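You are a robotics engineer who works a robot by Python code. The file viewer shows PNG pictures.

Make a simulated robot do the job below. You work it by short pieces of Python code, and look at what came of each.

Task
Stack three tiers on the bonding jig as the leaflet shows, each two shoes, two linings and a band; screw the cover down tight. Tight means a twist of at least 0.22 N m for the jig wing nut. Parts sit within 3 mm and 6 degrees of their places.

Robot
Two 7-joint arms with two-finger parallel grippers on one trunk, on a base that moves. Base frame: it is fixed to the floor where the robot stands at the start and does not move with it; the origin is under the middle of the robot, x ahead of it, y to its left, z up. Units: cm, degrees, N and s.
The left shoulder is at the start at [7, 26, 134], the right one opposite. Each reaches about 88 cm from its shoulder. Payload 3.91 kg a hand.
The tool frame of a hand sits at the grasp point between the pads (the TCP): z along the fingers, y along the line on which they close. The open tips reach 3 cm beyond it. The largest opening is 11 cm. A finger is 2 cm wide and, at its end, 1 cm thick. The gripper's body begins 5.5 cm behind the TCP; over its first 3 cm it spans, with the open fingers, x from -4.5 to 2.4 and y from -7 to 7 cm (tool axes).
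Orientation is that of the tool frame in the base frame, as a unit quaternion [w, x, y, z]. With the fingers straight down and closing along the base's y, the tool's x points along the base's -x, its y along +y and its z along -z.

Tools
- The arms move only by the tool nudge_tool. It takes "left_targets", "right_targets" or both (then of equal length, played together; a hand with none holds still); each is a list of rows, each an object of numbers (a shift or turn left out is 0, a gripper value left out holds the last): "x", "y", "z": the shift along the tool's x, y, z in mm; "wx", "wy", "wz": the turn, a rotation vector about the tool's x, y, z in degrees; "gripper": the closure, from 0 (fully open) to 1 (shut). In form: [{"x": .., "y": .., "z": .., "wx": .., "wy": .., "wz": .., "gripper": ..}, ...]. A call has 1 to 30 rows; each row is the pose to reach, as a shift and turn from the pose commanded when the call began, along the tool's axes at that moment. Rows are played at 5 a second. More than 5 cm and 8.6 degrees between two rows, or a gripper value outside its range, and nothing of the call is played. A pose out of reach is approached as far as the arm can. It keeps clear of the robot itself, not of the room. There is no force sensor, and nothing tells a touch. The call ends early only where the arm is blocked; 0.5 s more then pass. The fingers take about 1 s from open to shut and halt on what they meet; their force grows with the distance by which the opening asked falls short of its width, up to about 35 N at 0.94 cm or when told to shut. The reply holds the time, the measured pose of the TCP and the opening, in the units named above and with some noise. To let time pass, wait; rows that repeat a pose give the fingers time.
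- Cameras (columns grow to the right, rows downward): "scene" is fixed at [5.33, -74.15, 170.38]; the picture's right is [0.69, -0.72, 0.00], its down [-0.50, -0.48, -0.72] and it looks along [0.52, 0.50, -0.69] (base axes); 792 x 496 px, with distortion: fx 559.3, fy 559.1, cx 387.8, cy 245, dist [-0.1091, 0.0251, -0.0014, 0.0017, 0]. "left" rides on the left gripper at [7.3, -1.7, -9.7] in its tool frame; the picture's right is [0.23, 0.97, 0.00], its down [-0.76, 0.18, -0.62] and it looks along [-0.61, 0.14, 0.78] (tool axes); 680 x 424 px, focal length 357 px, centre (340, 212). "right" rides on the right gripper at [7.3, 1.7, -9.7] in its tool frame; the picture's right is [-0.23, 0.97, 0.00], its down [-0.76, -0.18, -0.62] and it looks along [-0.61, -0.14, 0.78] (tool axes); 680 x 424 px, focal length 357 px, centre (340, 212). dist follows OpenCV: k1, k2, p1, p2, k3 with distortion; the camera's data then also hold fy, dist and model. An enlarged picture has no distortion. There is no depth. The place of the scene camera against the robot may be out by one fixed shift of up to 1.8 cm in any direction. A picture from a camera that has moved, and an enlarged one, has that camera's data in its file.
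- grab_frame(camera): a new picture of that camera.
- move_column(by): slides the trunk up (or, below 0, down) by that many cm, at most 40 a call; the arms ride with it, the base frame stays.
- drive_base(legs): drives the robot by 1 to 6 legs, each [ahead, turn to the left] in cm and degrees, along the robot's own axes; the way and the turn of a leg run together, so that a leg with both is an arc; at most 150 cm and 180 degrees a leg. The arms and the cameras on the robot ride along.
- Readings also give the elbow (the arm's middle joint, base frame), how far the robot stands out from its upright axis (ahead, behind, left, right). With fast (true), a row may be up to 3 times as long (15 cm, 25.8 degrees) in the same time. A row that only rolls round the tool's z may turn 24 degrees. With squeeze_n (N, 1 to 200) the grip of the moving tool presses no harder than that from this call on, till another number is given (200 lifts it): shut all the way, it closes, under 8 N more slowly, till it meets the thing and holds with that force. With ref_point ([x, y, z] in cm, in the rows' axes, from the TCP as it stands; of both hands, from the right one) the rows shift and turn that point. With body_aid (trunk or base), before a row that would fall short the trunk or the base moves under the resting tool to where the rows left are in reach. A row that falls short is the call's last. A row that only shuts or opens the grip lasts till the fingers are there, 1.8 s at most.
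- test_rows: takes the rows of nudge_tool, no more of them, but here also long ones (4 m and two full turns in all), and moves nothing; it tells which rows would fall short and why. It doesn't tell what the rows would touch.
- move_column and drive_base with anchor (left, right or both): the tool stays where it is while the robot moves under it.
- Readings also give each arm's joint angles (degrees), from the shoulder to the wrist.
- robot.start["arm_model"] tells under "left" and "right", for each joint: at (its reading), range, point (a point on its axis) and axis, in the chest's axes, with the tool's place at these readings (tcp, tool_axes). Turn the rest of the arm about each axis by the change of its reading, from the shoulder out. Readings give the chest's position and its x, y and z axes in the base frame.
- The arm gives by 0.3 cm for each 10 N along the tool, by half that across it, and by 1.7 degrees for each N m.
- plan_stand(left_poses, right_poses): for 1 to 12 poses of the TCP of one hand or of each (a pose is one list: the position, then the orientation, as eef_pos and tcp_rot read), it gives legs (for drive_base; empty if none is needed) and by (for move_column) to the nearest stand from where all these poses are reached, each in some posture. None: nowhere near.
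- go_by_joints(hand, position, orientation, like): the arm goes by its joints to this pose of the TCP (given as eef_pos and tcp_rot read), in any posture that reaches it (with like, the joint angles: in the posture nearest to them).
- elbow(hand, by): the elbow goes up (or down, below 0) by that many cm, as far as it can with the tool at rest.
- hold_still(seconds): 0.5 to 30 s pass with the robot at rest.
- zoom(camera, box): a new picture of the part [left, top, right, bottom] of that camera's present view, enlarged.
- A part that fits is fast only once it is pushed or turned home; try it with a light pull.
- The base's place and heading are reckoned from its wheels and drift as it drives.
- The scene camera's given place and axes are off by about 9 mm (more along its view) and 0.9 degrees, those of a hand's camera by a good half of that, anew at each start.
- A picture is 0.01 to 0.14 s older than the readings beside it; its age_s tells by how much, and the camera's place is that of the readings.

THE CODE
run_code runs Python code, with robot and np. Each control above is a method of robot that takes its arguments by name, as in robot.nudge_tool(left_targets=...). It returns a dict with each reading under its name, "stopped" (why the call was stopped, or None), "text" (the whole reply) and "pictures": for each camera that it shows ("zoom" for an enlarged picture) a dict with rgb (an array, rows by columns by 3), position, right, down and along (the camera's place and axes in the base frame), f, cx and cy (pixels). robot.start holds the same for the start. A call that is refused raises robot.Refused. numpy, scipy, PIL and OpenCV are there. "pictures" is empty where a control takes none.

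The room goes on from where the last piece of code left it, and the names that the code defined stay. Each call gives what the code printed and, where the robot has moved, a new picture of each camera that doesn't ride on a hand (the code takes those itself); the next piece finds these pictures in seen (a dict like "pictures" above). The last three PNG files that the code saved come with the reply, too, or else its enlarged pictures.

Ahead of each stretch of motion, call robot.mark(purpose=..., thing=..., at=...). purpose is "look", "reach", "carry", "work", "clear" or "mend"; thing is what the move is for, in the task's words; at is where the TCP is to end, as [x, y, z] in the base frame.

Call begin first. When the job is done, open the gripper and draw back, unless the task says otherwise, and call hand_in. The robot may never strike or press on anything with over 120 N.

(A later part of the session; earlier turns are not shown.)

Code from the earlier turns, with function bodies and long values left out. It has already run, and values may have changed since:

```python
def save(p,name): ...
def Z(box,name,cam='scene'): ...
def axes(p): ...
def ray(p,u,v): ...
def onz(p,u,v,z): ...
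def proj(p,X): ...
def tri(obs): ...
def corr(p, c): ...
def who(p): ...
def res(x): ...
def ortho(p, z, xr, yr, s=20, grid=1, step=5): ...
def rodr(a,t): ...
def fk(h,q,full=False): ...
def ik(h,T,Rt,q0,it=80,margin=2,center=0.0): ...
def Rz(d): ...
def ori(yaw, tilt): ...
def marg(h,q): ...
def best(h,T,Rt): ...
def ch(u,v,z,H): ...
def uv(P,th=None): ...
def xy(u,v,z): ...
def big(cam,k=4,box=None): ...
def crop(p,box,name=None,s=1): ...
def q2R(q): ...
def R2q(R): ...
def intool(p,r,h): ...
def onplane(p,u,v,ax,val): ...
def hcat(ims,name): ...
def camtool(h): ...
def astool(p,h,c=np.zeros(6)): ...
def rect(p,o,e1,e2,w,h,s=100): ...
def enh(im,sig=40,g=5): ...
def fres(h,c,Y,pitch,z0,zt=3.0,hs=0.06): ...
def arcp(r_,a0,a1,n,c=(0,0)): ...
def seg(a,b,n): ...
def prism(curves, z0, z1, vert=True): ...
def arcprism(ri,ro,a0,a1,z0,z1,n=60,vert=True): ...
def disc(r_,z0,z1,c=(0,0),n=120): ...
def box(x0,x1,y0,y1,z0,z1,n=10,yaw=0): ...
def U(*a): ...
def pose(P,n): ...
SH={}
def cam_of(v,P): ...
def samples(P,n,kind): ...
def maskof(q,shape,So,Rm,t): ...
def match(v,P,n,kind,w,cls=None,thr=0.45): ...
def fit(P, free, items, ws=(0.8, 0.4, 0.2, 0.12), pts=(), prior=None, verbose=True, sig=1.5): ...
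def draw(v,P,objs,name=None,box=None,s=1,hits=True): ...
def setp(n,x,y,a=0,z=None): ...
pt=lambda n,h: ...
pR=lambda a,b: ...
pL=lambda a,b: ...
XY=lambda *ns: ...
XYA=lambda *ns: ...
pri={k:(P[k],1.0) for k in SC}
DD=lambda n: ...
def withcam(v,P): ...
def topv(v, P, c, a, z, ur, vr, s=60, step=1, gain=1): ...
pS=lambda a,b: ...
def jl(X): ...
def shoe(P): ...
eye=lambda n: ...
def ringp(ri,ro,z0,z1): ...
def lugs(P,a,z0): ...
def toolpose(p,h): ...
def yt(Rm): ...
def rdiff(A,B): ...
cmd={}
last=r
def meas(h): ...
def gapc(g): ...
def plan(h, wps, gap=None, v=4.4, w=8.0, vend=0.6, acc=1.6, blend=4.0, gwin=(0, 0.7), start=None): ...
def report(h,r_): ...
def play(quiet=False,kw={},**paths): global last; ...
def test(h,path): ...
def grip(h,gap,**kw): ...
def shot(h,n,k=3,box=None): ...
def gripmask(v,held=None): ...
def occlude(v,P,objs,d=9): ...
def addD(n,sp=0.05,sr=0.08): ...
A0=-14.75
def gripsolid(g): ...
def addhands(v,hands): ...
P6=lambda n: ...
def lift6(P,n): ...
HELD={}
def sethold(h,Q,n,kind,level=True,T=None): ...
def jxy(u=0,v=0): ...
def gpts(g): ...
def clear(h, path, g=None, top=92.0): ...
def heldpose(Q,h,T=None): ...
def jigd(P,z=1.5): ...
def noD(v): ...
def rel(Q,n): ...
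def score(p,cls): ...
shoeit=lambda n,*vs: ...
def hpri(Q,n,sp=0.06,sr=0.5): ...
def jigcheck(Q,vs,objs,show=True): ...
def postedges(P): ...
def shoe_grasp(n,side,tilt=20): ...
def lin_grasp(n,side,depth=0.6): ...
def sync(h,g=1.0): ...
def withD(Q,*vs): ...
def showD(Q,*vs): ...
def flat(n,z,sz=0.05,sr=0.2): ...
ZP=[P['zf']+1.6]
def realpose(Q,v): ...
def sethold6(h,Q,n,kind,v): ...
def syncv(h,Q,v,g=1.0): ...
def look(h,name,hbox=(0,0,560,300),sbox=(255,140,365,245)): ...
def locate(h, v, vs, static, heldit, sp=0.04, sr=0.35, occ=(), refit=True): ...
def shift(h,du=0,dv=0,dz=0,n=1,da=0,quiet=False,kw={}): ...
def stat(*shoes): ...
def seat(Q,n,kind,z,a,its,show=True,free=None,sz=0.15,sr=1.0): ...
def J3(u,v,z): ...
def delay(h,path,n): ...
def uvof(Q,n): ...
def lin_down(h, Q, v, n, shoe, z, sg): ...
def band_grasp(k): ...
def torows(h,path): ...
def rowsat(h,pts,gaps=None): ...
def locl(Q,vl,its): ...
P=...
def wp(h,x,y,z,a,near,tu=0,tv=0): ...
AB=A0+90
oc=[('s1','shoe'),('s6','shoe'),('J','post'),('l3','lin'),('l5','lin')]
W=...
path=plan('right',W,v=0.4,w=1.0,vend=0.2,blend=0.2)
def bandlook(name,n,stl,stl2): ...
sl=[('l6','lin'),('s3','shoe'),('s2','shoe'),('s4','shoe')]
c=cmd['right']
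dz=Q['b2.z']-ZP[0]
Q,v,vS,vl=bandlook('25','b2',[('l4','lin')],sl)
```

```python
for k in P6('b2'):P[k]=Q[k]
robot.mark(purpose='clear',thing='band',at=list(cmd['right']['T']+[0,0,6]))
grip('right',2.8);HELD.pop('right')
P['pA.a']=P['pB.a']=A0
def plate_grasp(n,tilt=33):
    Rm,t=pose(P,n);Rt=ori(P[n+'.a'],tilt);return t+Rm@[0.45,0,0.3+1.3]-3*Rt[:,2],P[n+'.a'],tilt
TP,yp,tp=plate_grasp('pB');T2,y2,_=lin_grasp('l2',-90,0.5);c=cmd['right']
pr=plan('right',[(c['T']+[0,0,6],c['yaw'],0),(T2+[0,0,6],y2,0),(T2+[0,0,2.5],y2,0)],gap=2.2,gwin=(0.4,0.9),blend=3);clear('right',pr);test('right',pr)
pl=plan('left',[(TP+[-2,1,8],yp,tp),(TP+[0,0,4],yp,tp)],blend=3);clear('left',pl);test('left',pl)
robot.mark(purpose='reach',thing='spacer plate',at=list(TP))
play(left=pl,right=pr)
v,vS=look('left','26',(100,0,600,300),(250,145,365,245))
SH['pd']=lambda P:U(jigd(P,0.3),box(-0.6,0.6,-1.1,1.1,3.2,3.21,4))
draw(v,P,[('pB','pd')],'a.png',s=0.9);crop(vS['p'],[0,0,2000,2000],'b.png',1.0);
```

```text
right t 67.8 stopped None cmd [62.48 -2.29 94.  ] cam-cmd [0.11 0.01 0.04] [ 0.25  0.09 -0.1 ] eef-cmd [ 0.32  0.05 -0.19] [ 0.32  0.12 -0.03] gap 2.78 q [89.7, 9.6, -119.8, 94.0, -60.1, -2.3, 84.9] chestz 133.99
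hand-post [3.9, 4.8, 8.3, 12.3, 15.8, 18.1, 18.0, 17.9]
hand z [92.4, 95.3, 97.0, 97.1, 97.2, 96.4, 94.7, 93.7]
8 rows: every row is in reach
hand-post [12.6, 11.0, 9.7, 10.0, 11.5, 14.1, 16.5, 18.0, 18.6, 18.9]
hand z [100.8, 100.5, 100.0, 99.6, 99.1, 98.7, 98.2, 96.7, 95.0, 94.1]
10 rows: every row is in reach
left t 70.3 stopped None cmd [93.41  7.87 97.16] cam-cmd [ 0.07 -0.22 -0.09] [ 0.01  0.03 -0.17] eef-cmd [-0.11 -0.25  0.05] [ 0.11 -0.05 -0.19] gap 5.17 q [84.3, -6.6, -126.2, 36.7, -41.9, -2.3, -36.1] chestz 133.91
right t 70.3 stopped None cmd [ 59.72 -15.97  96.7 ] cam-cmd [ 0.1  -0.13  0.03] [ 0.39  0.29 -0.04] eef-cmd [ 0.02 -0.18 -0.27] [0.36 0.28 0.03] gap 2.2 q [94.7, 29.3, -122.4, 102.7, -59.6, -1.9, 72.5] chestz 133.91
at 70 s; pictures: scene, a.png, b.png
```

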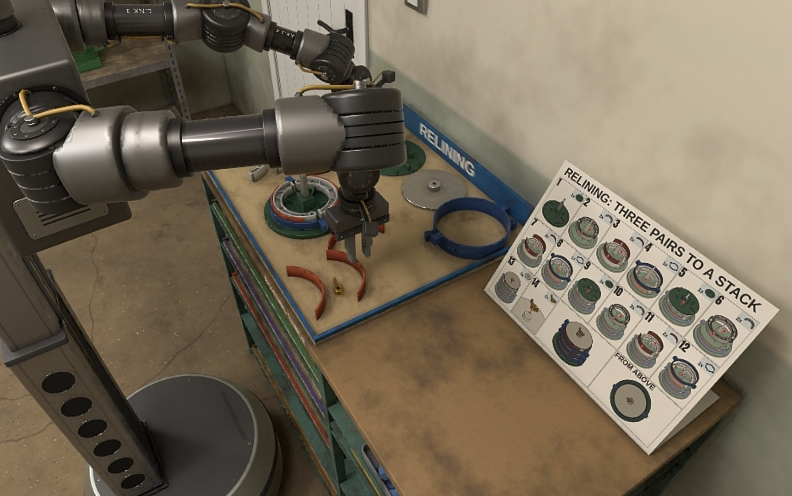

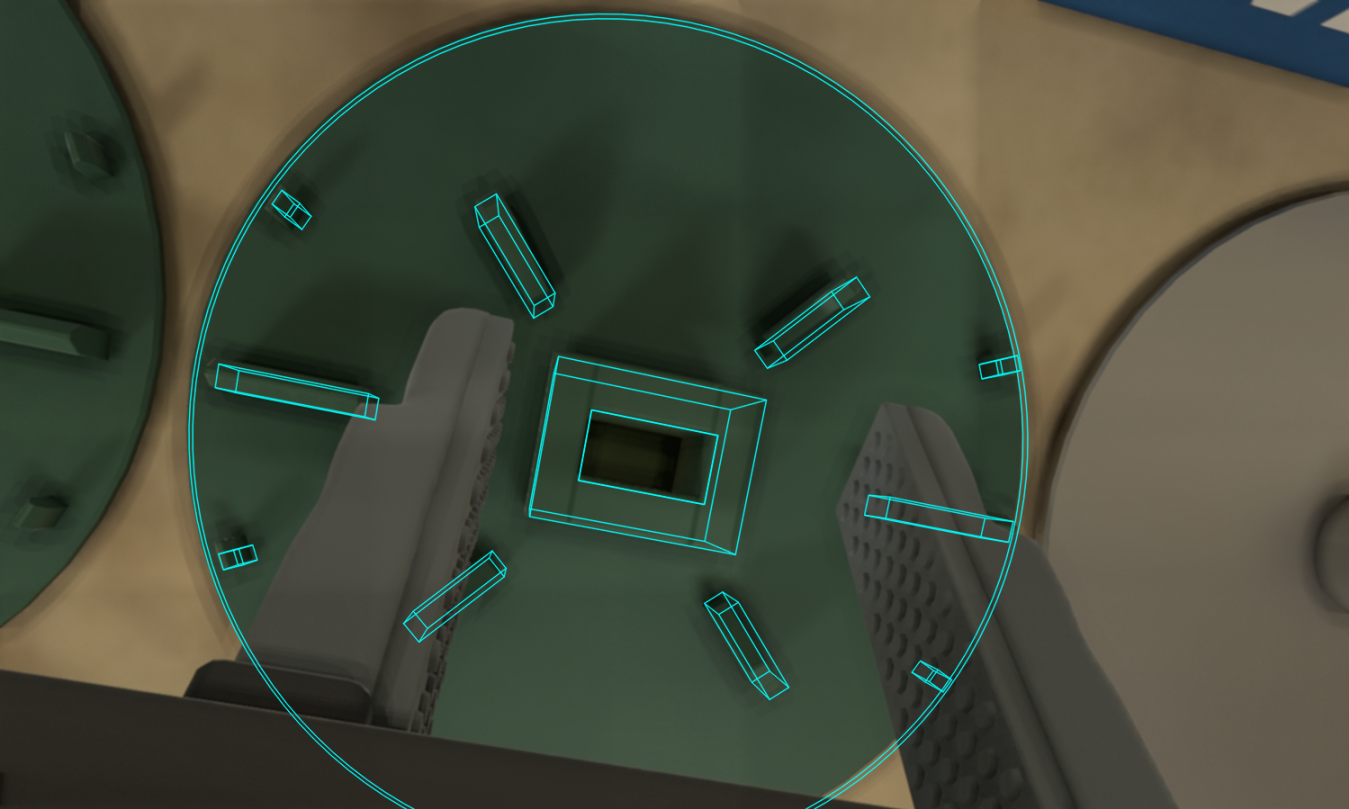

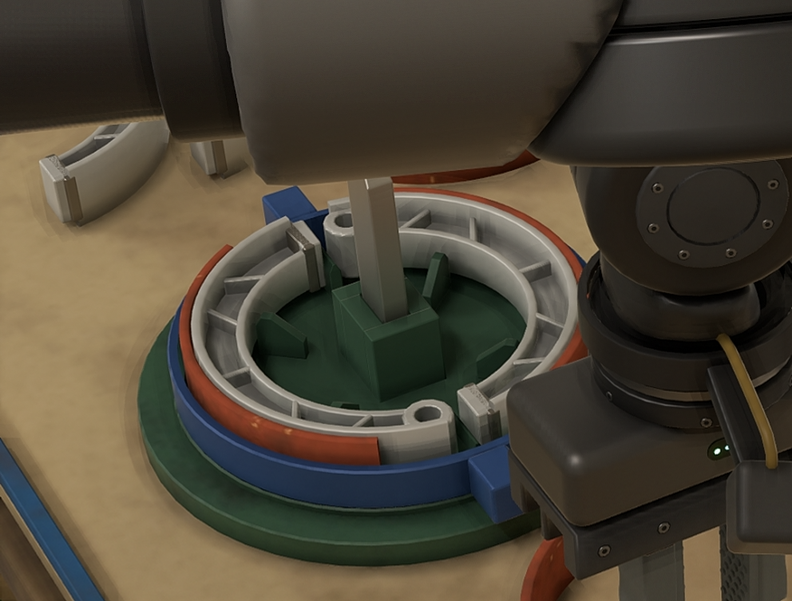

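```python
Q=locate('left',v,vS,[('pB','plate'),('pA','plate')],[]);syncv('left',Q,v,0.7)
play(left=plan('left',[(TP,yp,tp)],v=1.8,vend=0.4))
grip('left',0)
v=gripmask(shot('left','L27',3,[60,0,660,300]))
Q=locate('left',v,None,[('pA','plate'),('cv','cover')],[])
Q=fit(Q,XY('pB'),[(v,'pB','plate')],ws=(0.3,0.15),verbose=False);rel(Q,'pB');rel(P,'pB');T,Rm=realpose(Q,v);print(T-cmd['left']['T'],rdiff(Rm,cmd['left']['R']))
draw(v,Q,[('pB','pd')],'a.png',s=0.8);
```

```text
[('pB', 68), ('pA', 33)] sd [0.03, 0.03, 0.02, 0.14, 0.14, 0.08]
L26 offset [-0.092, -0.055, 0.013, -0.038, 0.048, 0.039]
left real-cmd [-0.02 -0.27 -0.08] [-0.03  0.08 -0.13]
left t 71.5 stopped None cmd [93.41  7.87 93.16] cam-cmd [ 0.18  0.07 -0.02] [-0.02  0.07 -0.14] eef-cmd [0.02 0.26 0.07] [-0.01 -0.07 -0.24] gap 5.17 q [77.3, -9.2, -122.4, 25.2, -40.2, -2.4, -44.4] chestz 133.98
left t 72.4 stopped None cmd [93.41  7.87 93.16] cam-cmd [ 0.17  0.04 -0.06] [ 0.03  0.06 -0.15] eef-cmd [-0.    0.22  0.03] [ 0.11 -0.05 -0.19] gap 3.57 q [77.2, -9.2, -122.5, 25.1, -40.2, -2.4, -44.5] chestz 133.98
[('pA', 20), ('cv', 31)] sd [0.02, 0.02, 0.02, 0.14, 0.15, 0.06]
L27 offset [-0.098, -0.006, -0.05, 0.006, 0.029, -0.014]
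pB u,v= [28.37, 8.18] z=0.00 a=0.00 tilt about u,v= [0.0, 0.0]
pB u,v= [28.435, 8.099] z=0.00 a=0.00 tilt about u,v= [0.0, 0.0]
[ 0.07  0.03 -0.11] [ 0.04  0.09 -0.17]
at 72 s; pictures: scene, a.png
```

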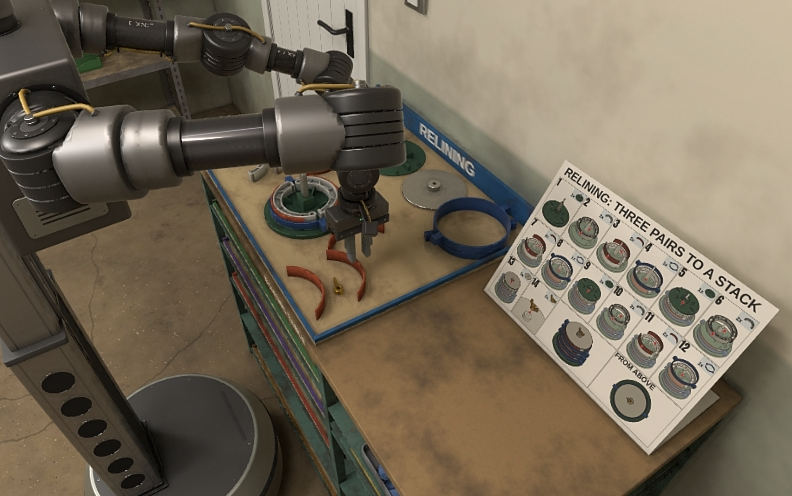

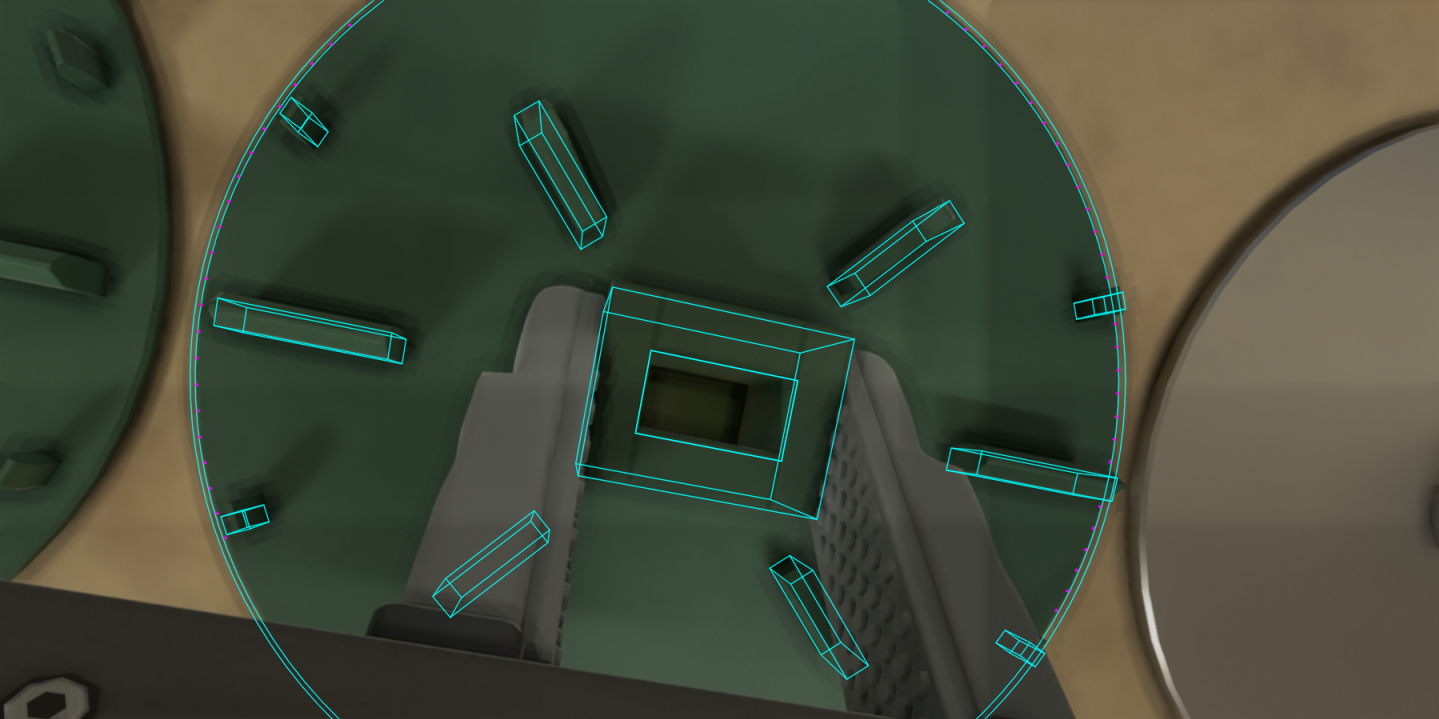

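```python
Q=lift6(Q,'pB');Q['pB.a']=yt(Rm)[0];sethold6('left',Q,'pB','plate',v);syncv('left',Q,v,0.5);print(HELD['left'])
W=[wp('left',Q['pB.x']-0.5,Q['pB.y'],95,Q['pB.a'],-15),wp('left',*jxy(17,4.5),105.5,A0,-15),wp('left',*jxy(0,0),105.8,A0,-15),wp('left',*jxy(0,0),104.1,A0,-15)]
path=plan('left',W,blend=4,v=4.0,vend=0.4);clear('left',path,3.6)
test('left',plan('left',W+[wp('left',*jxy(0,0),93.5,A0,-15)],blend=4,v=4.0))
```

```text
left real-cmd [ 0.07  0.03 -0.11] [ 0.04  0.09 -0.17]
{'n': 'pB', 'kind': 'plate', 'R': array([[ 0.84, -0.  ,  0.54],
       [ 0.  , -1.  , -0.  ],
       [ 0.54,  0.  , -0.84]]), 't': array([-1.28, -0.04,  3.94])}
hand-post [18.8, 18.5, 17.1, 15.0, 13.4, 12.1, 10.2, 8.5, 7.1, 4.4, 3.3, 2.6, 2.0]
part-post [19.8, 19.4, 17.5, 14.8, 12.1, 9.8, 6.4, 3.1, 2.2, 4.6, 6.9, 8.1, 8.0]
part z [90.6, 93.5, 96.7, 99.3, 101.9, 104.3, 105.5, 105.6, 105.7, 105.7, 105.6, 104.9, 104.1]
15 rows: every row is in reach
at 72 s; pictures: scene
```

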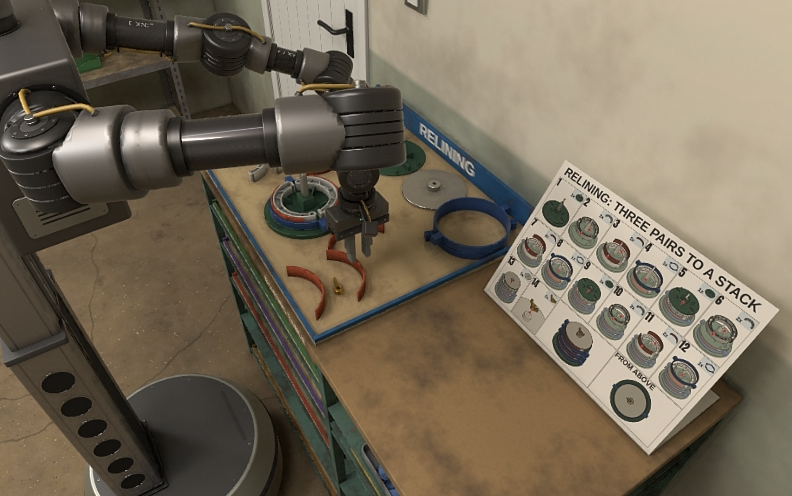

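```python
robot.mark(purpose='carry',thing='spacer plate',at=list(wp('left',*jxy(0,0),93.5,A0,-15)[0]))
play(left=path)
v,vS=look('left','28',(0,0,680,300),(250,130,365,245))
Q=withD(heldpose(P,'left'),v);fit.M=[]
SH['hole']=lambda P:U(box(-0.6,0.6,-1.1,1.1,0,3.2,4));SH['tip']=lambda P:disc(0.3,P['tip.h'],P['tip.h']+0.001,n=24)
vz=dict(v);vz['p']=big('left',6,[280,125,392,195]);vz['p']['rgb']=np.clip(vz['p']['rgb']*1.8,0,255).astype(np.uint8)
draw(v,Q,[('pB','plate'),('s2','shoe'),('s3','shoe'),('l4','lin'),('l6','lin')],'a.png',s=0.6);draw(vz,Q,[('pB','hole'),('J','tip')],'b.png',s=1.5);draw(vS,Q,[('pB','plate')],'c.png',s=1)
```

```text
left t 75.6 stopped None cmd [ 63.96   7.21 108.1 ] cam-cmd [-0.12  0.04 -0.02] [ 0.08  0.09 -0.05] eef-cmd [0.13 0.13 0.26] [ 0.1   0.08 -0.2 ] gap 3.57 q [109.8, -10.4, -118.5, 114.4, -70.6, -22.6, 33.0] chestz 134.15
at 76 s; pictures: scene, a.png, b.png, c.png
```

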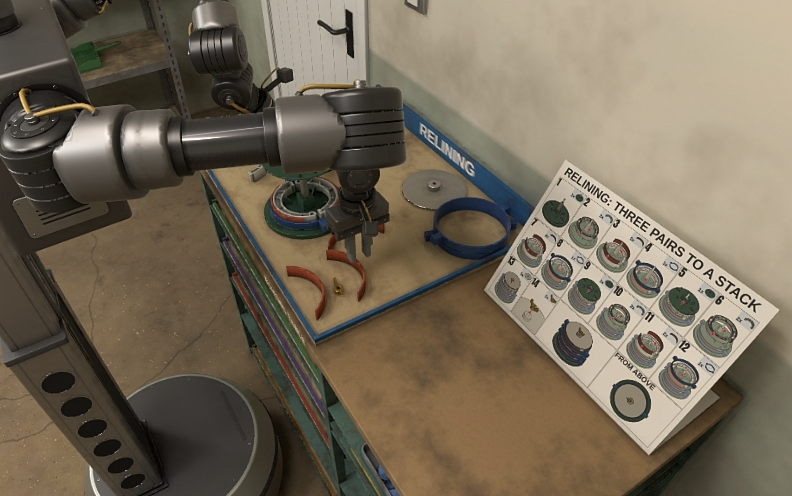

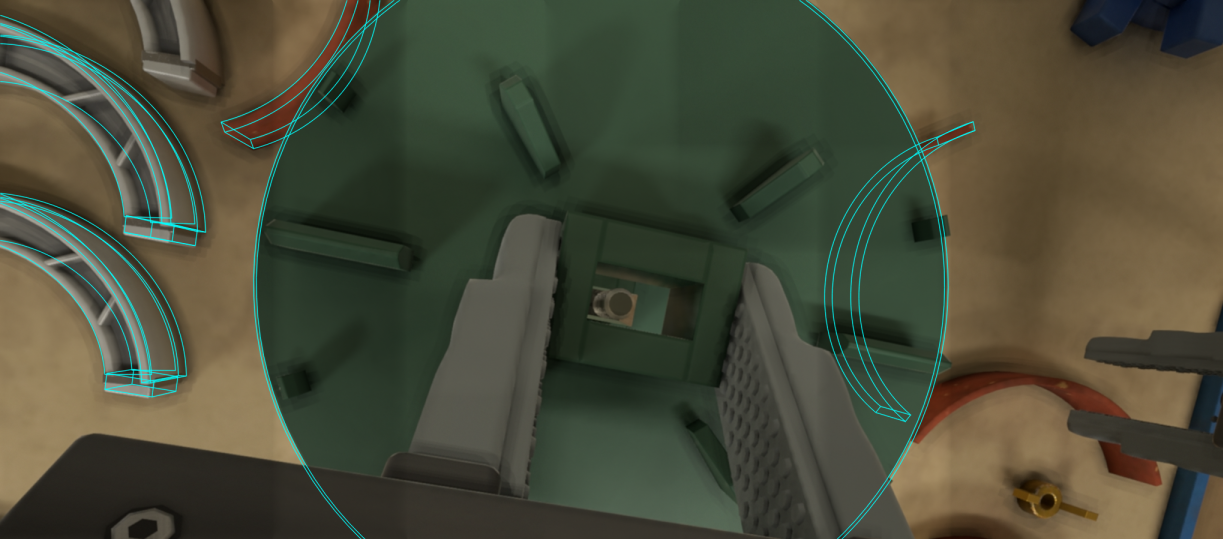

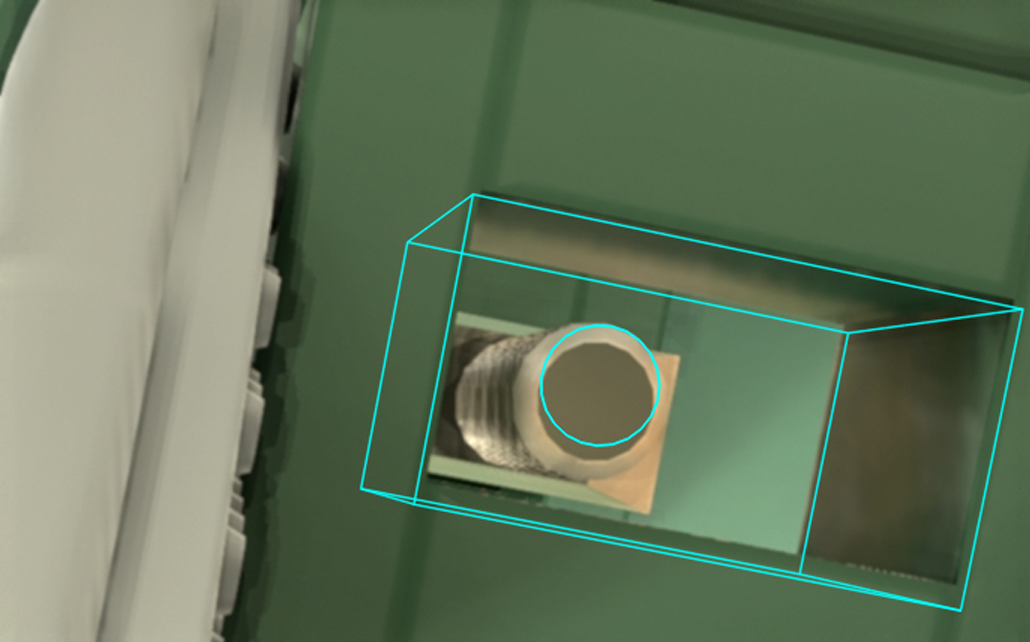

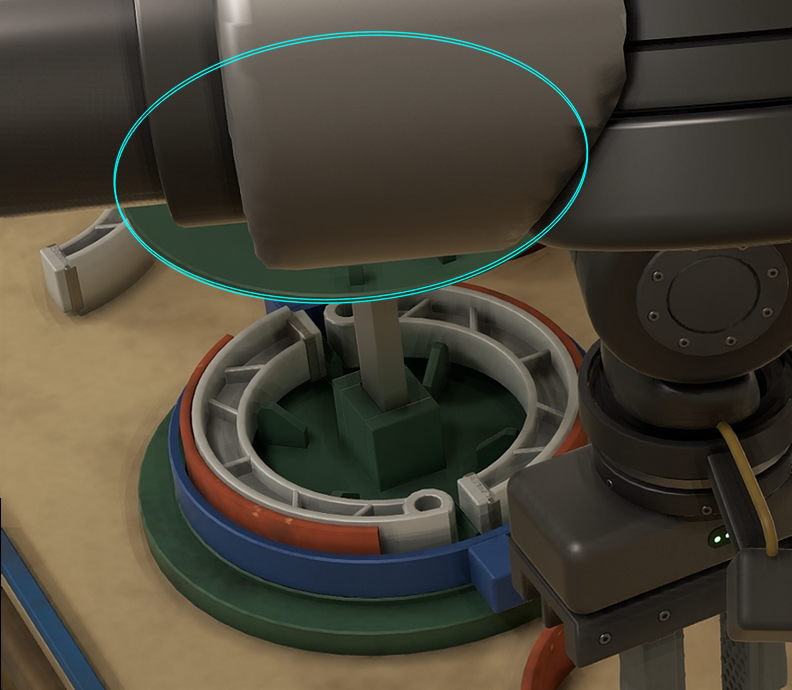

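```python
def locpt(q,u,v_,z): return Rz(-A0)@(onz(q,u,v_,z)-[P['J.x'],P['J.y'],0])
q=cam_of(vz,Q);f15=lambda a,b:((a+.5)/1.5-.5,(b+.5)/1.5-.5)
zt=Q['pB.z']
H4=np.array([locpt(q,*f15(*a),zt+3.2) for a in[(478,192),(1016,302),(958,585),(427,478)]]);print(H4,H4.mean(0))
print('bottom',[locpt(q,*f15(*a),zt) for a in[(845,324),(799,553)]])
print('tip',locpt(q,*f15(597,401),P['zf']+P['tip.h']));rel(Q,'pB')
Q=locate('left',v,vS,[('s2','shoe'),('s3','shoe'),('s4','shoe'),('l6','lin'),('l4','lin'),('l2','lin')],[(v,'pB','plate'),(vS,'pB','plate')],sp=0.05,sr=0.3)
save(draw(v,Q,[],s=0.4),'a.png')
```

```text
[[  0.49   1.09 107.28]
 [  0.49  -1.06 107.28]
 [ -0.63  -1.06 107.28]
 [ -0.62   1.08 107.28]] [ -0.07   0.01 107.28]
bottom [array([  0.51,  -1.06, 104.08]), array([ -0.63,  -1.06, 104.08])]
tip [ -0.08  -0.   103.57]
pB u,v= [-0.131, 0.016] z=15.03 a=-0.05 tilt about u,v= [0.06, 0.11]
[('s2', 38), ('s3', 83), ('s4', 25), ('l6', 43), ('l4', 36), ('l2', 104)] sd [0.03, 0.03, 0.02, 0.07, 0.1, 0.02]
L28 offset [0.067, -0.042, 0.116, -0.049, 0.068, -0.112]
pB u,v= [-0.059, -0.015] z=15.14 a=-0.17 tilt about u,v= [-0.01, 0.16]
[('L28', 49), ('S28', 37)] sd [0.02, 0.01, 0.02, 0.3, 0.18, 0.15]
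pB u,v= [-0.002, -0.029] z=15.07 a=-0.17 tilt about u,v= [0.26, 0.15]
at 76 s; pictures: a.png
```

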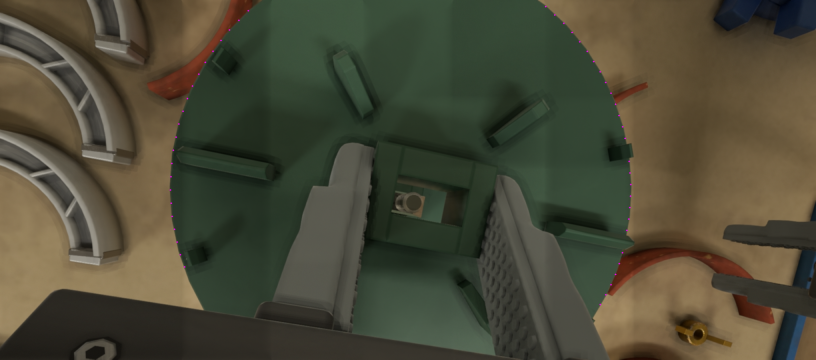

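```python
sethold6('left',Q,'pB','plate',v)
def slide(h,z0,zs,**kw):
    c=cmd[h];return play(**{h:rowsat(h,[c['T']+[0,0,z-z0] for z in zs])},**kw)
slide('left',Q['pB.z'],[103.6,102.8,101.7,100.8,100.2,99.7,99.1,98.1,96.9,95.7,94.7,94.0,93.7,93.55])
v,vS=look('left','29',(0,0,680,300),(250,145,365,245))
Q=locate('left',v,vS,[('s2','shoe'),('s3','shoe'),('l6','lin'),('l4','lin')],[(v,'pB','plate'),(vS,'pB','plate')],sp=0.1,sr=0.5)
crop(v['p'],[0,0,2100,2000],'a.png',0.6);crop(vS['p'],[0,0,2000,2000],'b.png',1.3);
```

```text
left t 78.6 stopped None cmd [63.96  7.21 97.54] cam-cmd [-0.02  0.1   0.24] [-0.02 -0.06 -0.15] eef-cmd [-0.02  0.07  0.33] [ 0.08 -0.02 -0.2 ] gap 3.57 q [94.5, -11.8, -125.2, 105.3, -69.0, -34.6, 28.2] chestz 134.15
[('s2', 0), ('s3', 0), ('l6', 23), ('l4', 134)] sd [0.02, 0.03, 0.02, 0.11, 0.12, 0.04]
L29 offset [0.007, -0.127, 0.036, -0.054, 0.071, 0.001]
pB u,v= [0.053, -0.047] z=4.69 a=-0.15 tilt about u,v= [0.2, -0.02]
[('L29', 44), ('S29', 52)] sd [0.02, 0.02, 0.02, 0.5, 0.31, 0.19]
pB u,v= [0.038, -0.061] z=4.67 a=-0.15 tilt about u,v= [0.4, -0.28]
at 79 s; pictures: scene, a.png, b.png
```

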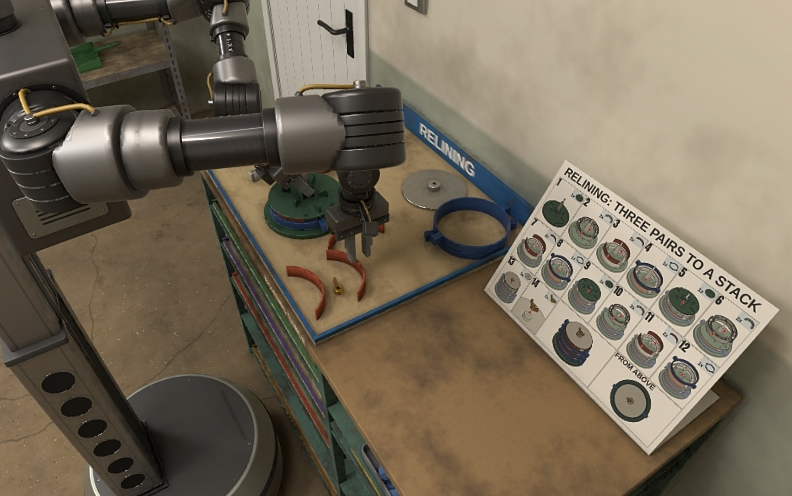

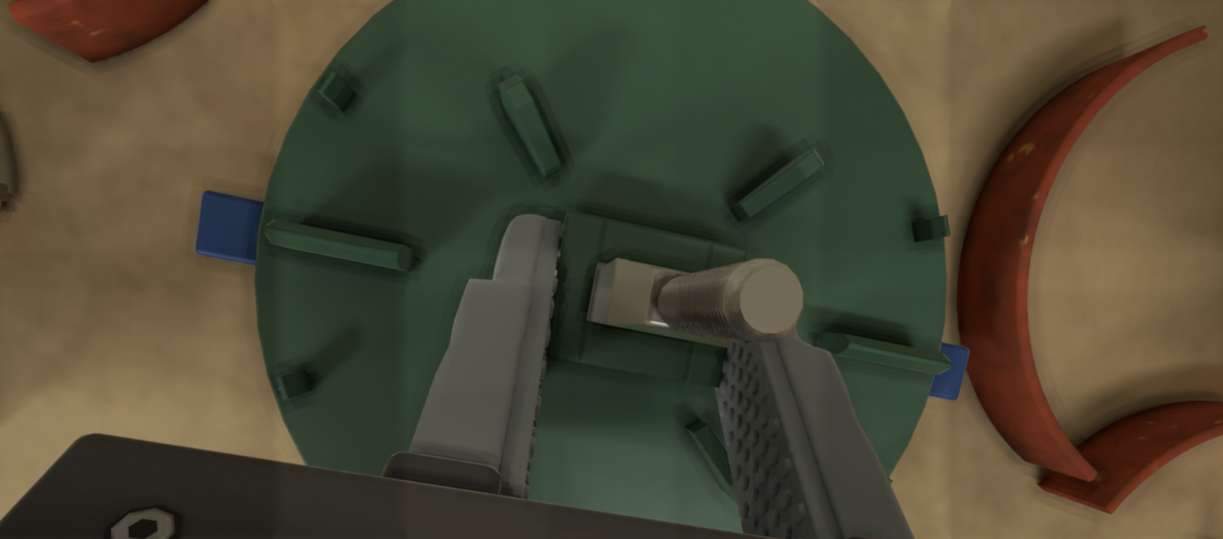

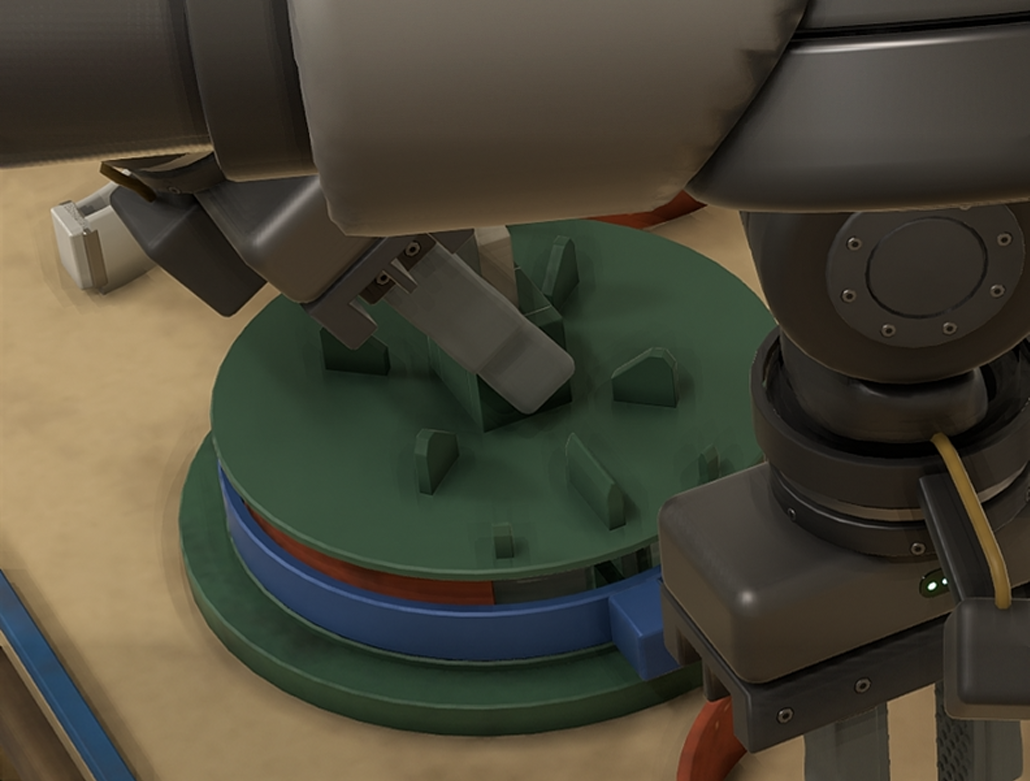

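```python
robot.mark(purpose='clear',thing='spacer plate',at=list(cmd['left']['T']+[-3,1,6]))
grip('left',5.0);HELD.pop('left')
v,vS=look('left','30',(0,0,680,300),(250,145,365,245))
Q0=Q;Q=locate('left',v,vS,[('l6','lin'),('l4','lin')],[])
Q.update({k:Q0[k] for k in P6('pB')});Q=fit(Q,P6('pB'),[(v,'pB','plate'),(vS,'pB','plate')],ws=(0.25,0.12),prior={**flat('pB',93.65,0.2,0.1),'pB.a':(A0,0.01)},verbose=False);rel(Q,'pB')
for k in P6('pB'):P[k]=Q[k]
syncv('left',Q,v,0.5)
TL,yl,_=shoe_grasp('s2',90);c=cmd['left']
pl=plan('left',[(c['T']+Rz(A0)@[-2.5,0,6],c['yaw'],33),(J3(-4,9,105.5),10,28),(TL+[0,0,9],yl-8,21),(TL+[0,0,4],yl,20)],gap=4.4,blend=3);clear('left',pl);test('left',pl)
crop(vS['p'],[0,0,2000,2000],'b.png',0.8);
```

```text
left t 79.4 stopped None cmd [63.96  7.21 97.54] cam-cmd [-0.01  0.15  0.09] [-0.   -0.02 -0.12] eef-cmd [0.02 0.12 0.12] [ 0.08 -0.02 -0.2 ] gap 5.06 q [94.2, -11.8, -125.3, 105.1, -68.9, -34.7, 28.1] chestz 134.13
[('l6', 21), ('l4', 136)] sd [0.02, 0.03, 0.02, 0.11, 0.12, 0.04]
L30 offset [0.0, -0.151, 0.01, -0.065, 0.077, -0.04]
pB u,v= [0.054, -0.031] z=4.67 a=-0.00 tilt about u,v= [0.04, -0.05]
left real-cmd [-0.01 -0.    0.1 ] [-0.07  0.06 -0.16]
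hand-post [1.3, 1.3, 0.6, 1.7, 4.3, 6.4, 7.5, 8.0, 9.2, 11.0, 12.8, 14.1, 15.4, 15.7, 15.3, 15.2]
hand z [95.9, 98.7, 101.0, 101.5, 102.1, 102.1, 101.7, 101.2, 100.7, 100.2, 99.7, 99.2, 98.6, 96.6, 94.7, 93.7]
16 rows: every row is in reach
at 79 s; pictures: scene, b.png
```

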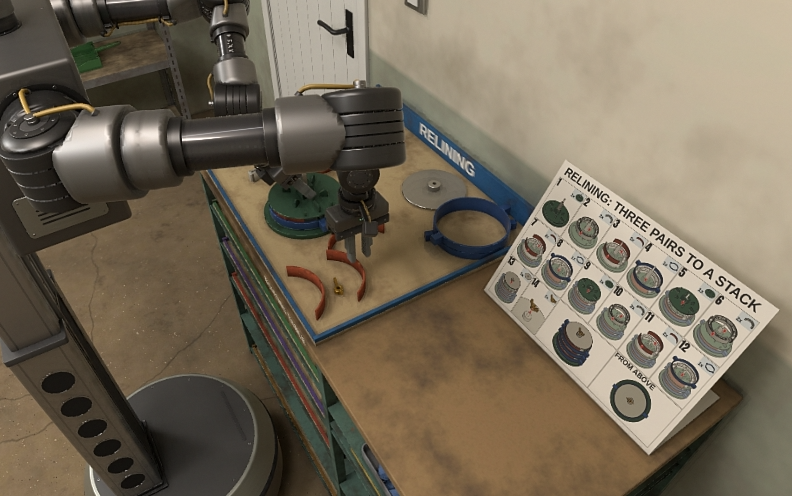

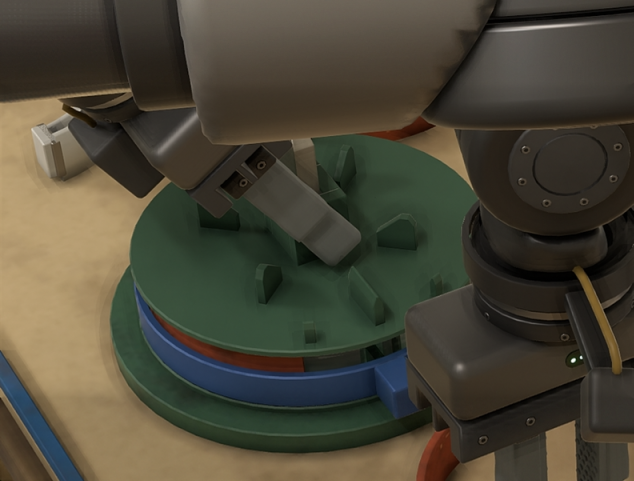

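```python
ZP=[P['zf']+1.6,P['zf']+4.9]
def shoe_grasp(n,side,tilt=20):
    Rm,t=pose(P,n);yaw=P[n+'.a']+side;Rt=ori(yaw,tilt)
    return t+Rm@[6.3,0,1.88]-Rt[:,2]*(3-0.88/np.cos(np.radians(tilt)))-Rz(yaw)@[0.03,0,0],yaw,tilt
TL,yl,_=shoe_grasp('s2',90);c=cmd['left']
pl=plan('left',[(c['T']+Rz(A0)@[-4.5,0,7],c['yaw'],33),(J3(-5,9,105.5),10,28),(TL+[0,0,8],yl-5,21),(TL+[0,0,3.5],yl,20),(TL,yl,20)],gap=4.4,blend=2.5,vend=0.4);clear('left',pl)
robot.mark(purpose='reach',thing='shoe',at=list(TL))
play(left=pl);grip('left',0)
def shoe_inhand(h,name,n,static,sbox):
    v,vS=look(h,name,(0,0,680,300),sbox)
    Q=locate(h,v,vS,static,[]);Q=lift6(Q,n)
    Q=fit(Q,P6(n),shoeit(n,v,vS),ws=(0.4,0.2,0.1),prior={**hpri(Q,n,0.3,3),**flat(n,P['zf'],0.03,0.3)});rel(Q,n);rel(P,n)
    return Q,v,vS
Q,v,vS=shoe_inhand('left','31','s2',[('s3','shoe'),('s4','shoe'),('s5','shoe')],(205,125,315,205))
draw(v,Q,[('s2','shoe')],'a.png',s=0.6);draw(vS,Q,[('s2','shoe')],'b.png',s=1.2);
```

```text
hand-post [1.3, 1.5, 2.7, 2.1, 4.3, 6.4, 7.8, 7.9, 8.8, 10.4, 12.3, 13.4, 15.1, 15.5, 15.1, 15.1, 15.1]
hand z [95.9, 98.5, 101.6, 101.9, 102.2, 102.2, 101.6, 101.0, 100.4, 99.8, 99.2, 98.6, 97.9, 95.2, 92.4, 90.6, 89.7]
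left t 83.4 stopped None cmd [69.75 29.79 92.87] cam-cmd [-0.04  0.04  0.01] [ 0.2  -0.11 -0.01] eef-cmd [-0.09 -0.02 -0.01] [ 0.35 -0.08 -0.07] gap 4.45 q [92.0, 11.4, -130.8, 96.9, -69.7, -4.9, 84.1] chestz 133.91
left t 84.1 stopped None cmd [69.75 29.79 92.87] cam-cmd [0.01 0.02 0.01] [ 0.19 -0.13  0.01] eef-cmd [-0.05 -0.03 -0.02] [ 0.26 -0.15 -0.08] gap 2.34 q [92.0, 11.4, -130.8, 96.8, -69.7, -4.9, 84.1] chestz 133.91
[('s3', 68), ('s4', 75), ('s5', 4)] sd [0.02, 0.01, 0.03, 0.12, 0.09, 0.08]
L31 offset [0.04, 0.012, -0.015, 0.069, 0.061, -0.034]
L31:s2 n33 m0.6 | L31:s2 n0 m0.0 | S31:s2 n40 m0.8 | S31:s2 n0 m0.0
s2.x=63.964(0.010), s2.y=32.148(0.018), s2.z=89.049(0.025), s2.a=-15.478(0.375), s2.rx=0.067(0.256), s2.ry=0.139(0.280)
s2 u,v= [-7.409, 24.074] z=0.00 a=-0.73 tilt about u,v= [0.03, 0.15]
s2 u,v= [-7.51, 24.002] z=0.00 a=0.05 tilt about u,v= [0.0, 0.0]
at 84 s; pictures: scene, a.png, b.png
```

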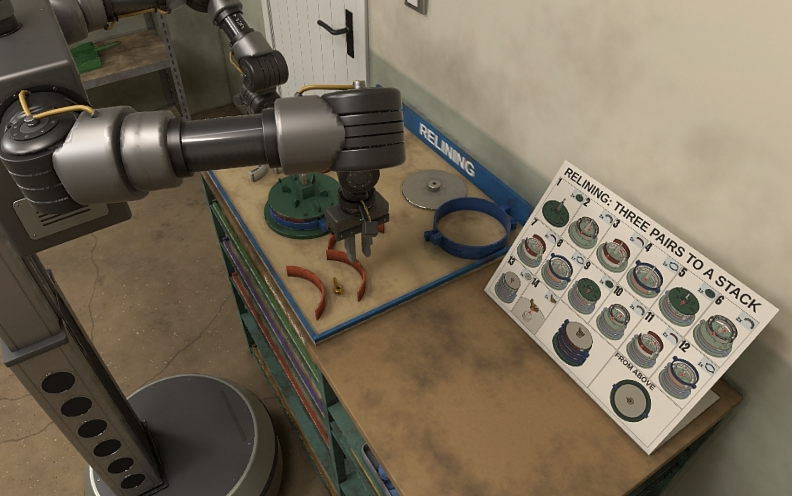

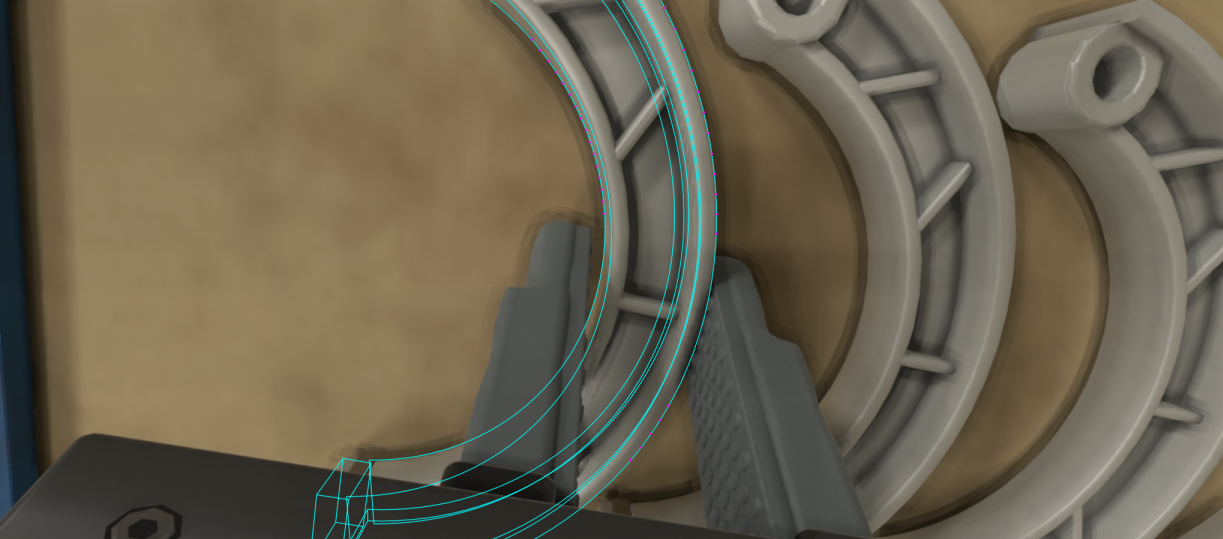

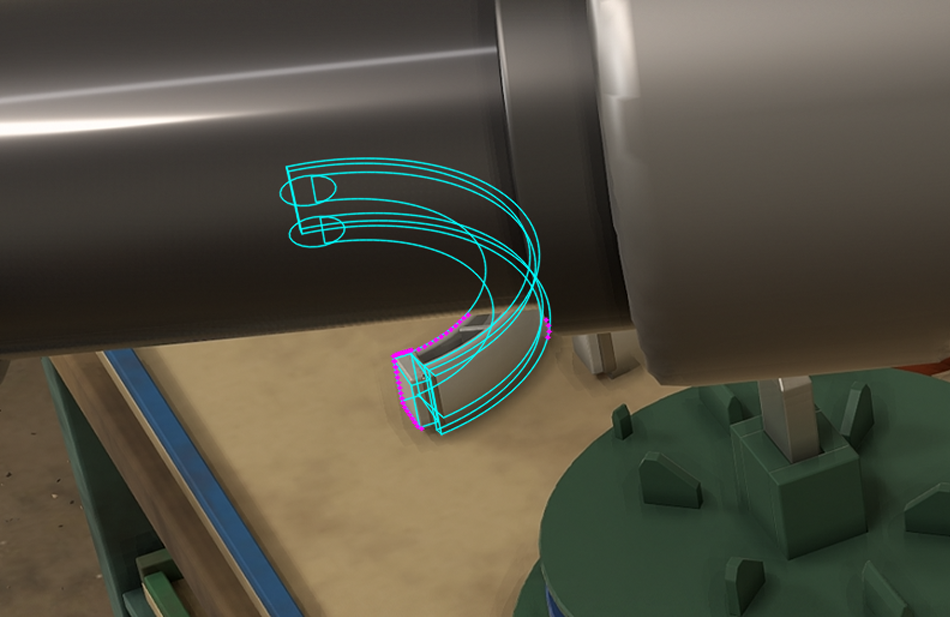

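```python
def near_shoe_carry(Q,v,n,z,cu,cv):
    sethold6('left',Q,n,'shoe',v);syncv('left',Q,v,0.4)
    W=[wp('left',Q[n+'.x'],Q[n+'.y'],P['zf']+5,Q[n+'.a'],75),(np.array([64,24,110]),-5,20),wp('left',*jxy(),106,A0-150,-75),wp('left',*jxy(cu,cv),z+6,A0-180,-105),wp('left',*jxy(cu,cv),z+2.5,A0-180,-105)]
    path=plan('left',W,w=8.3,blend=3,vend=0.4);clear('left',path,2.3);test('left',path);return path
cu,cv=uvof(P,'pB');path=near_shoe_carry(Q,v,'s2',ZP[1],cu,cv)
robot.mark(purpose='carry',thing='shoe',at=list(wp('left',*jxy(),ZP[1],A0-180,-105)[0]))
play(left=path)
v,vS=look('left','32',(0,0,680,300),(250,145,365,245))
oc=[('pB','plate'),('J','post'),('b2','band')]
Q=locate('left',v,vS,[('J','jig'),('J','postv'),('pB','plate'),('l4','lin')],shoeit('s2',v,vS),occ=[('J','post')])
draw(v,Q,[('s2','shoe'),('pB','pd')],'a.png',s=0.7);draw(vS,Q,[('s2','shoe')],'b.png',s=1.2);
```

```text
left real-cmd [ 0.05  0.03 -0.  ] [ 0.26 -0.07 -0.02]
hand-post [15.1, 15.2, 14.9, 14.5, 14.5, 13.9, 13.5, 13.5, 14.0, 14.8, 15.0, 13.7, 11.5, 9.5, 7.8, 6.6, 6.0, 4.8, 4.5, 4.5, 3.7, 3.5, 3.2, 2.9, 2.7, 2.4]
part-post [16.6, 16.7, 16.9, 17.0, 17.1, 17.0, 16.9, 16.7, 16.4, 16.2, 15.8, 14.4, 12.0, 9.5, 7.0, 4.5, 2.6, 2.6, 3.7, 5.2, 4.9, 4.8, 4.3, 4.2, 4.2, 4.2]
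part z [90.6, 93.8, 95.5, 96.8, 98.0, 99.3, 100.5, 101.8, 103.0, 104.2, 105.5, 106.1, 106.1, 106.1, 106.1, 106.1, 106.0, 106.0, 106.0, 105.6, 104.1, 102.5, 101.1, 99.2, 97.4, 96.4]
26 rows: every row is in reach
left t 89.7 stopped None cmd [ 59.18   9.18 100.28] cam-cmd [0.04 0.15 0.02] [ 0.13 -0.05  0.06] eef-cmd [-0.05  0.06  0.08] [ 0.03 -0.02 -0.05] gap 0.0 q [95.0, 11.0, -117.6, 111.0, -43.2, -6.9, -84.6] chestz 134.17
[('J', 15), ('J', 20), ('pB', 22), ('l4', 0)] sd [0.03, 0.02, 0.02, 0.11, 0.12, 0.15]
L32 offset [-0.06, -0.093, -0.015, -0.002, 0.096, -0.045]
s2 u,v= [0.011, 0.029] z=7.39 a=0.02 tilt about u,v= [0.12, 0.08]
[('L32', 7), ('L32', 0), ('S32', 1), ('S32', 0)] sd [0.02, 0.03, 0.04, 0.35, 0.35, 0.35]
s2 u,v= [-0.073, -0.042] z=7.42 a=0.02 tilt about u,v= [0.21, -0.02]
at 90 s; pictures: scene, a.png, b.png
```

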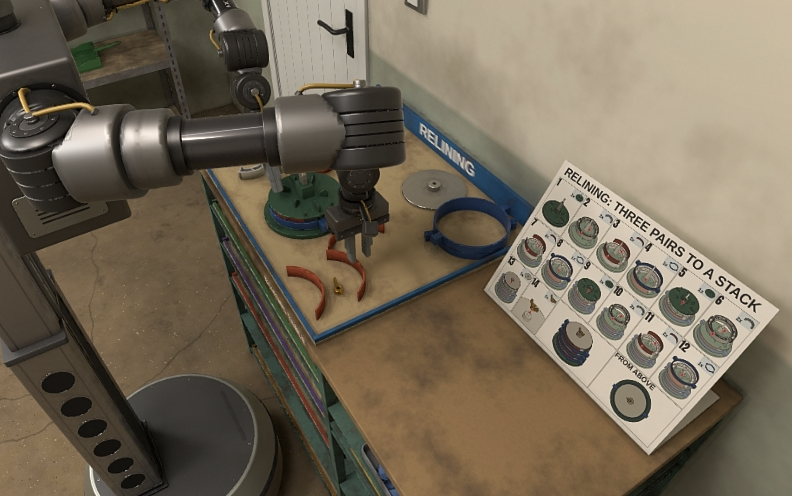

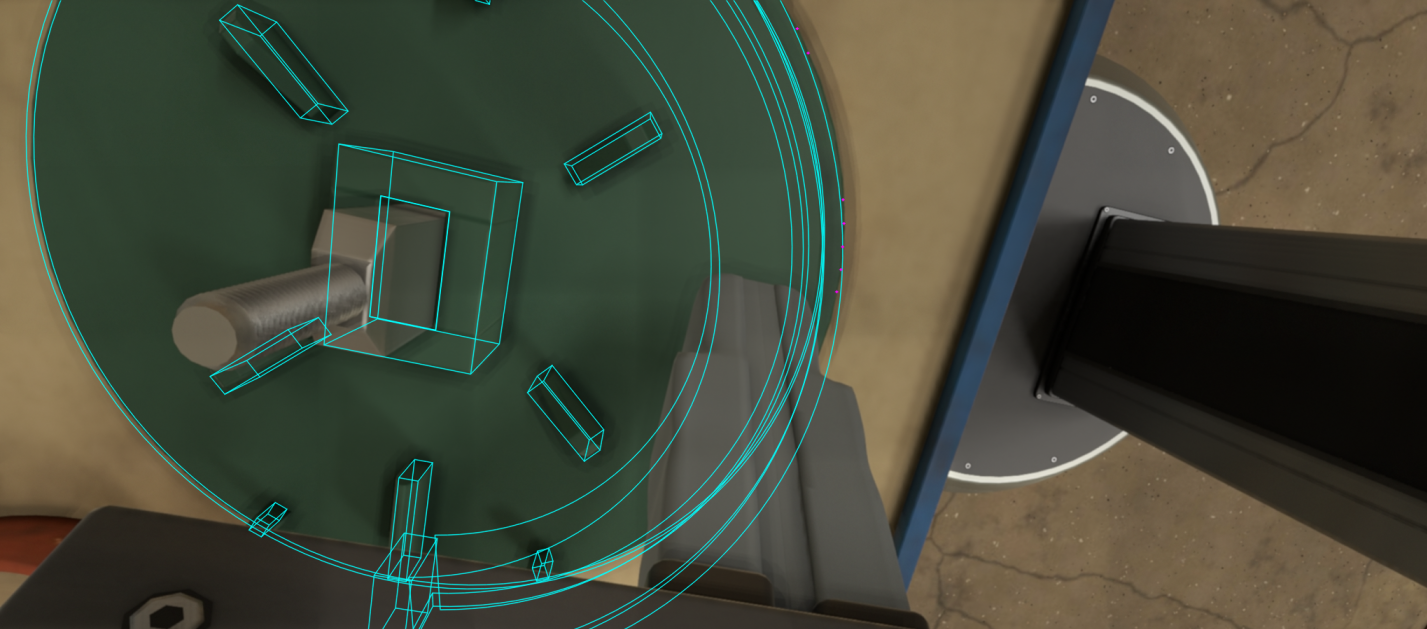

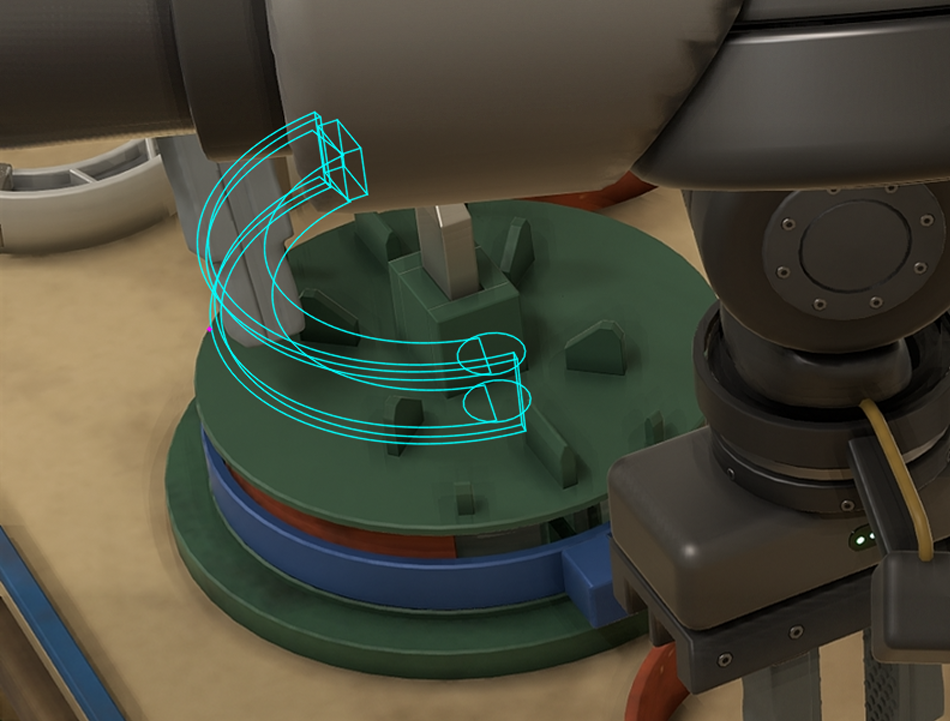

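```python
HELD.pop('left');print(last['text'])
vS=shot('scene','S33',6,[195,110,330,215]);crop(vS['p'],[0,0,2000,2000],'a.png',1.4)
vr=gripmask(shot('right','R33',2,[0,0,680,424]));crop(vr['p'],[0,0,2000,2000],'b.png',0.8)
vl=gripmask(shot('left','L33',2,[0,0,680,424]));crop(vl['p'],[0,0,2000,2000],'c.png',0.6);
```

```text
clock: 89.7
left_eef_pos: [59.13, 9.24, 100.36]
left_tcp_rot: [-0.139, -0.606, 0.776, -0.107]
left_finger_gap: 0.0
left_joint angles: [95.0, 11.0, -117.6, 111.0, -43.2, -6.9, -84.6]
left_elbow: [67.82, 37.99, 135.87]
right_eef_pos: [59.76, -16.13, 96.44]
right_tcp_rot: [0.0, -0.611, 0.792, 0.004]
right_finger_gap: 2.2
right_joint angles: [94.4, 29.2, -122.5, 102.4, -59.4, -2.0, 72.4]
right_elbow: [47.31, -31.72, 135.34]
left joints allow a turn about the tool's z of: [90.0, -260.0]
trunk travel left (down, up): [-85.0, 9.0]
robot x, y, heading: [16.97, 19.13, -13.8]
stands out: [55.5, 28.4, 37.7, 50.0]
chest position: [17.24, 18.99, 134.17]
chest axes: [[0.9713, -0.238, -0.0003], [0.238, 0.9713, 0.0001], [0.0002, -0.0001, 1.0]]
at 90 s; pictures: a.png, b.png, c.png
```

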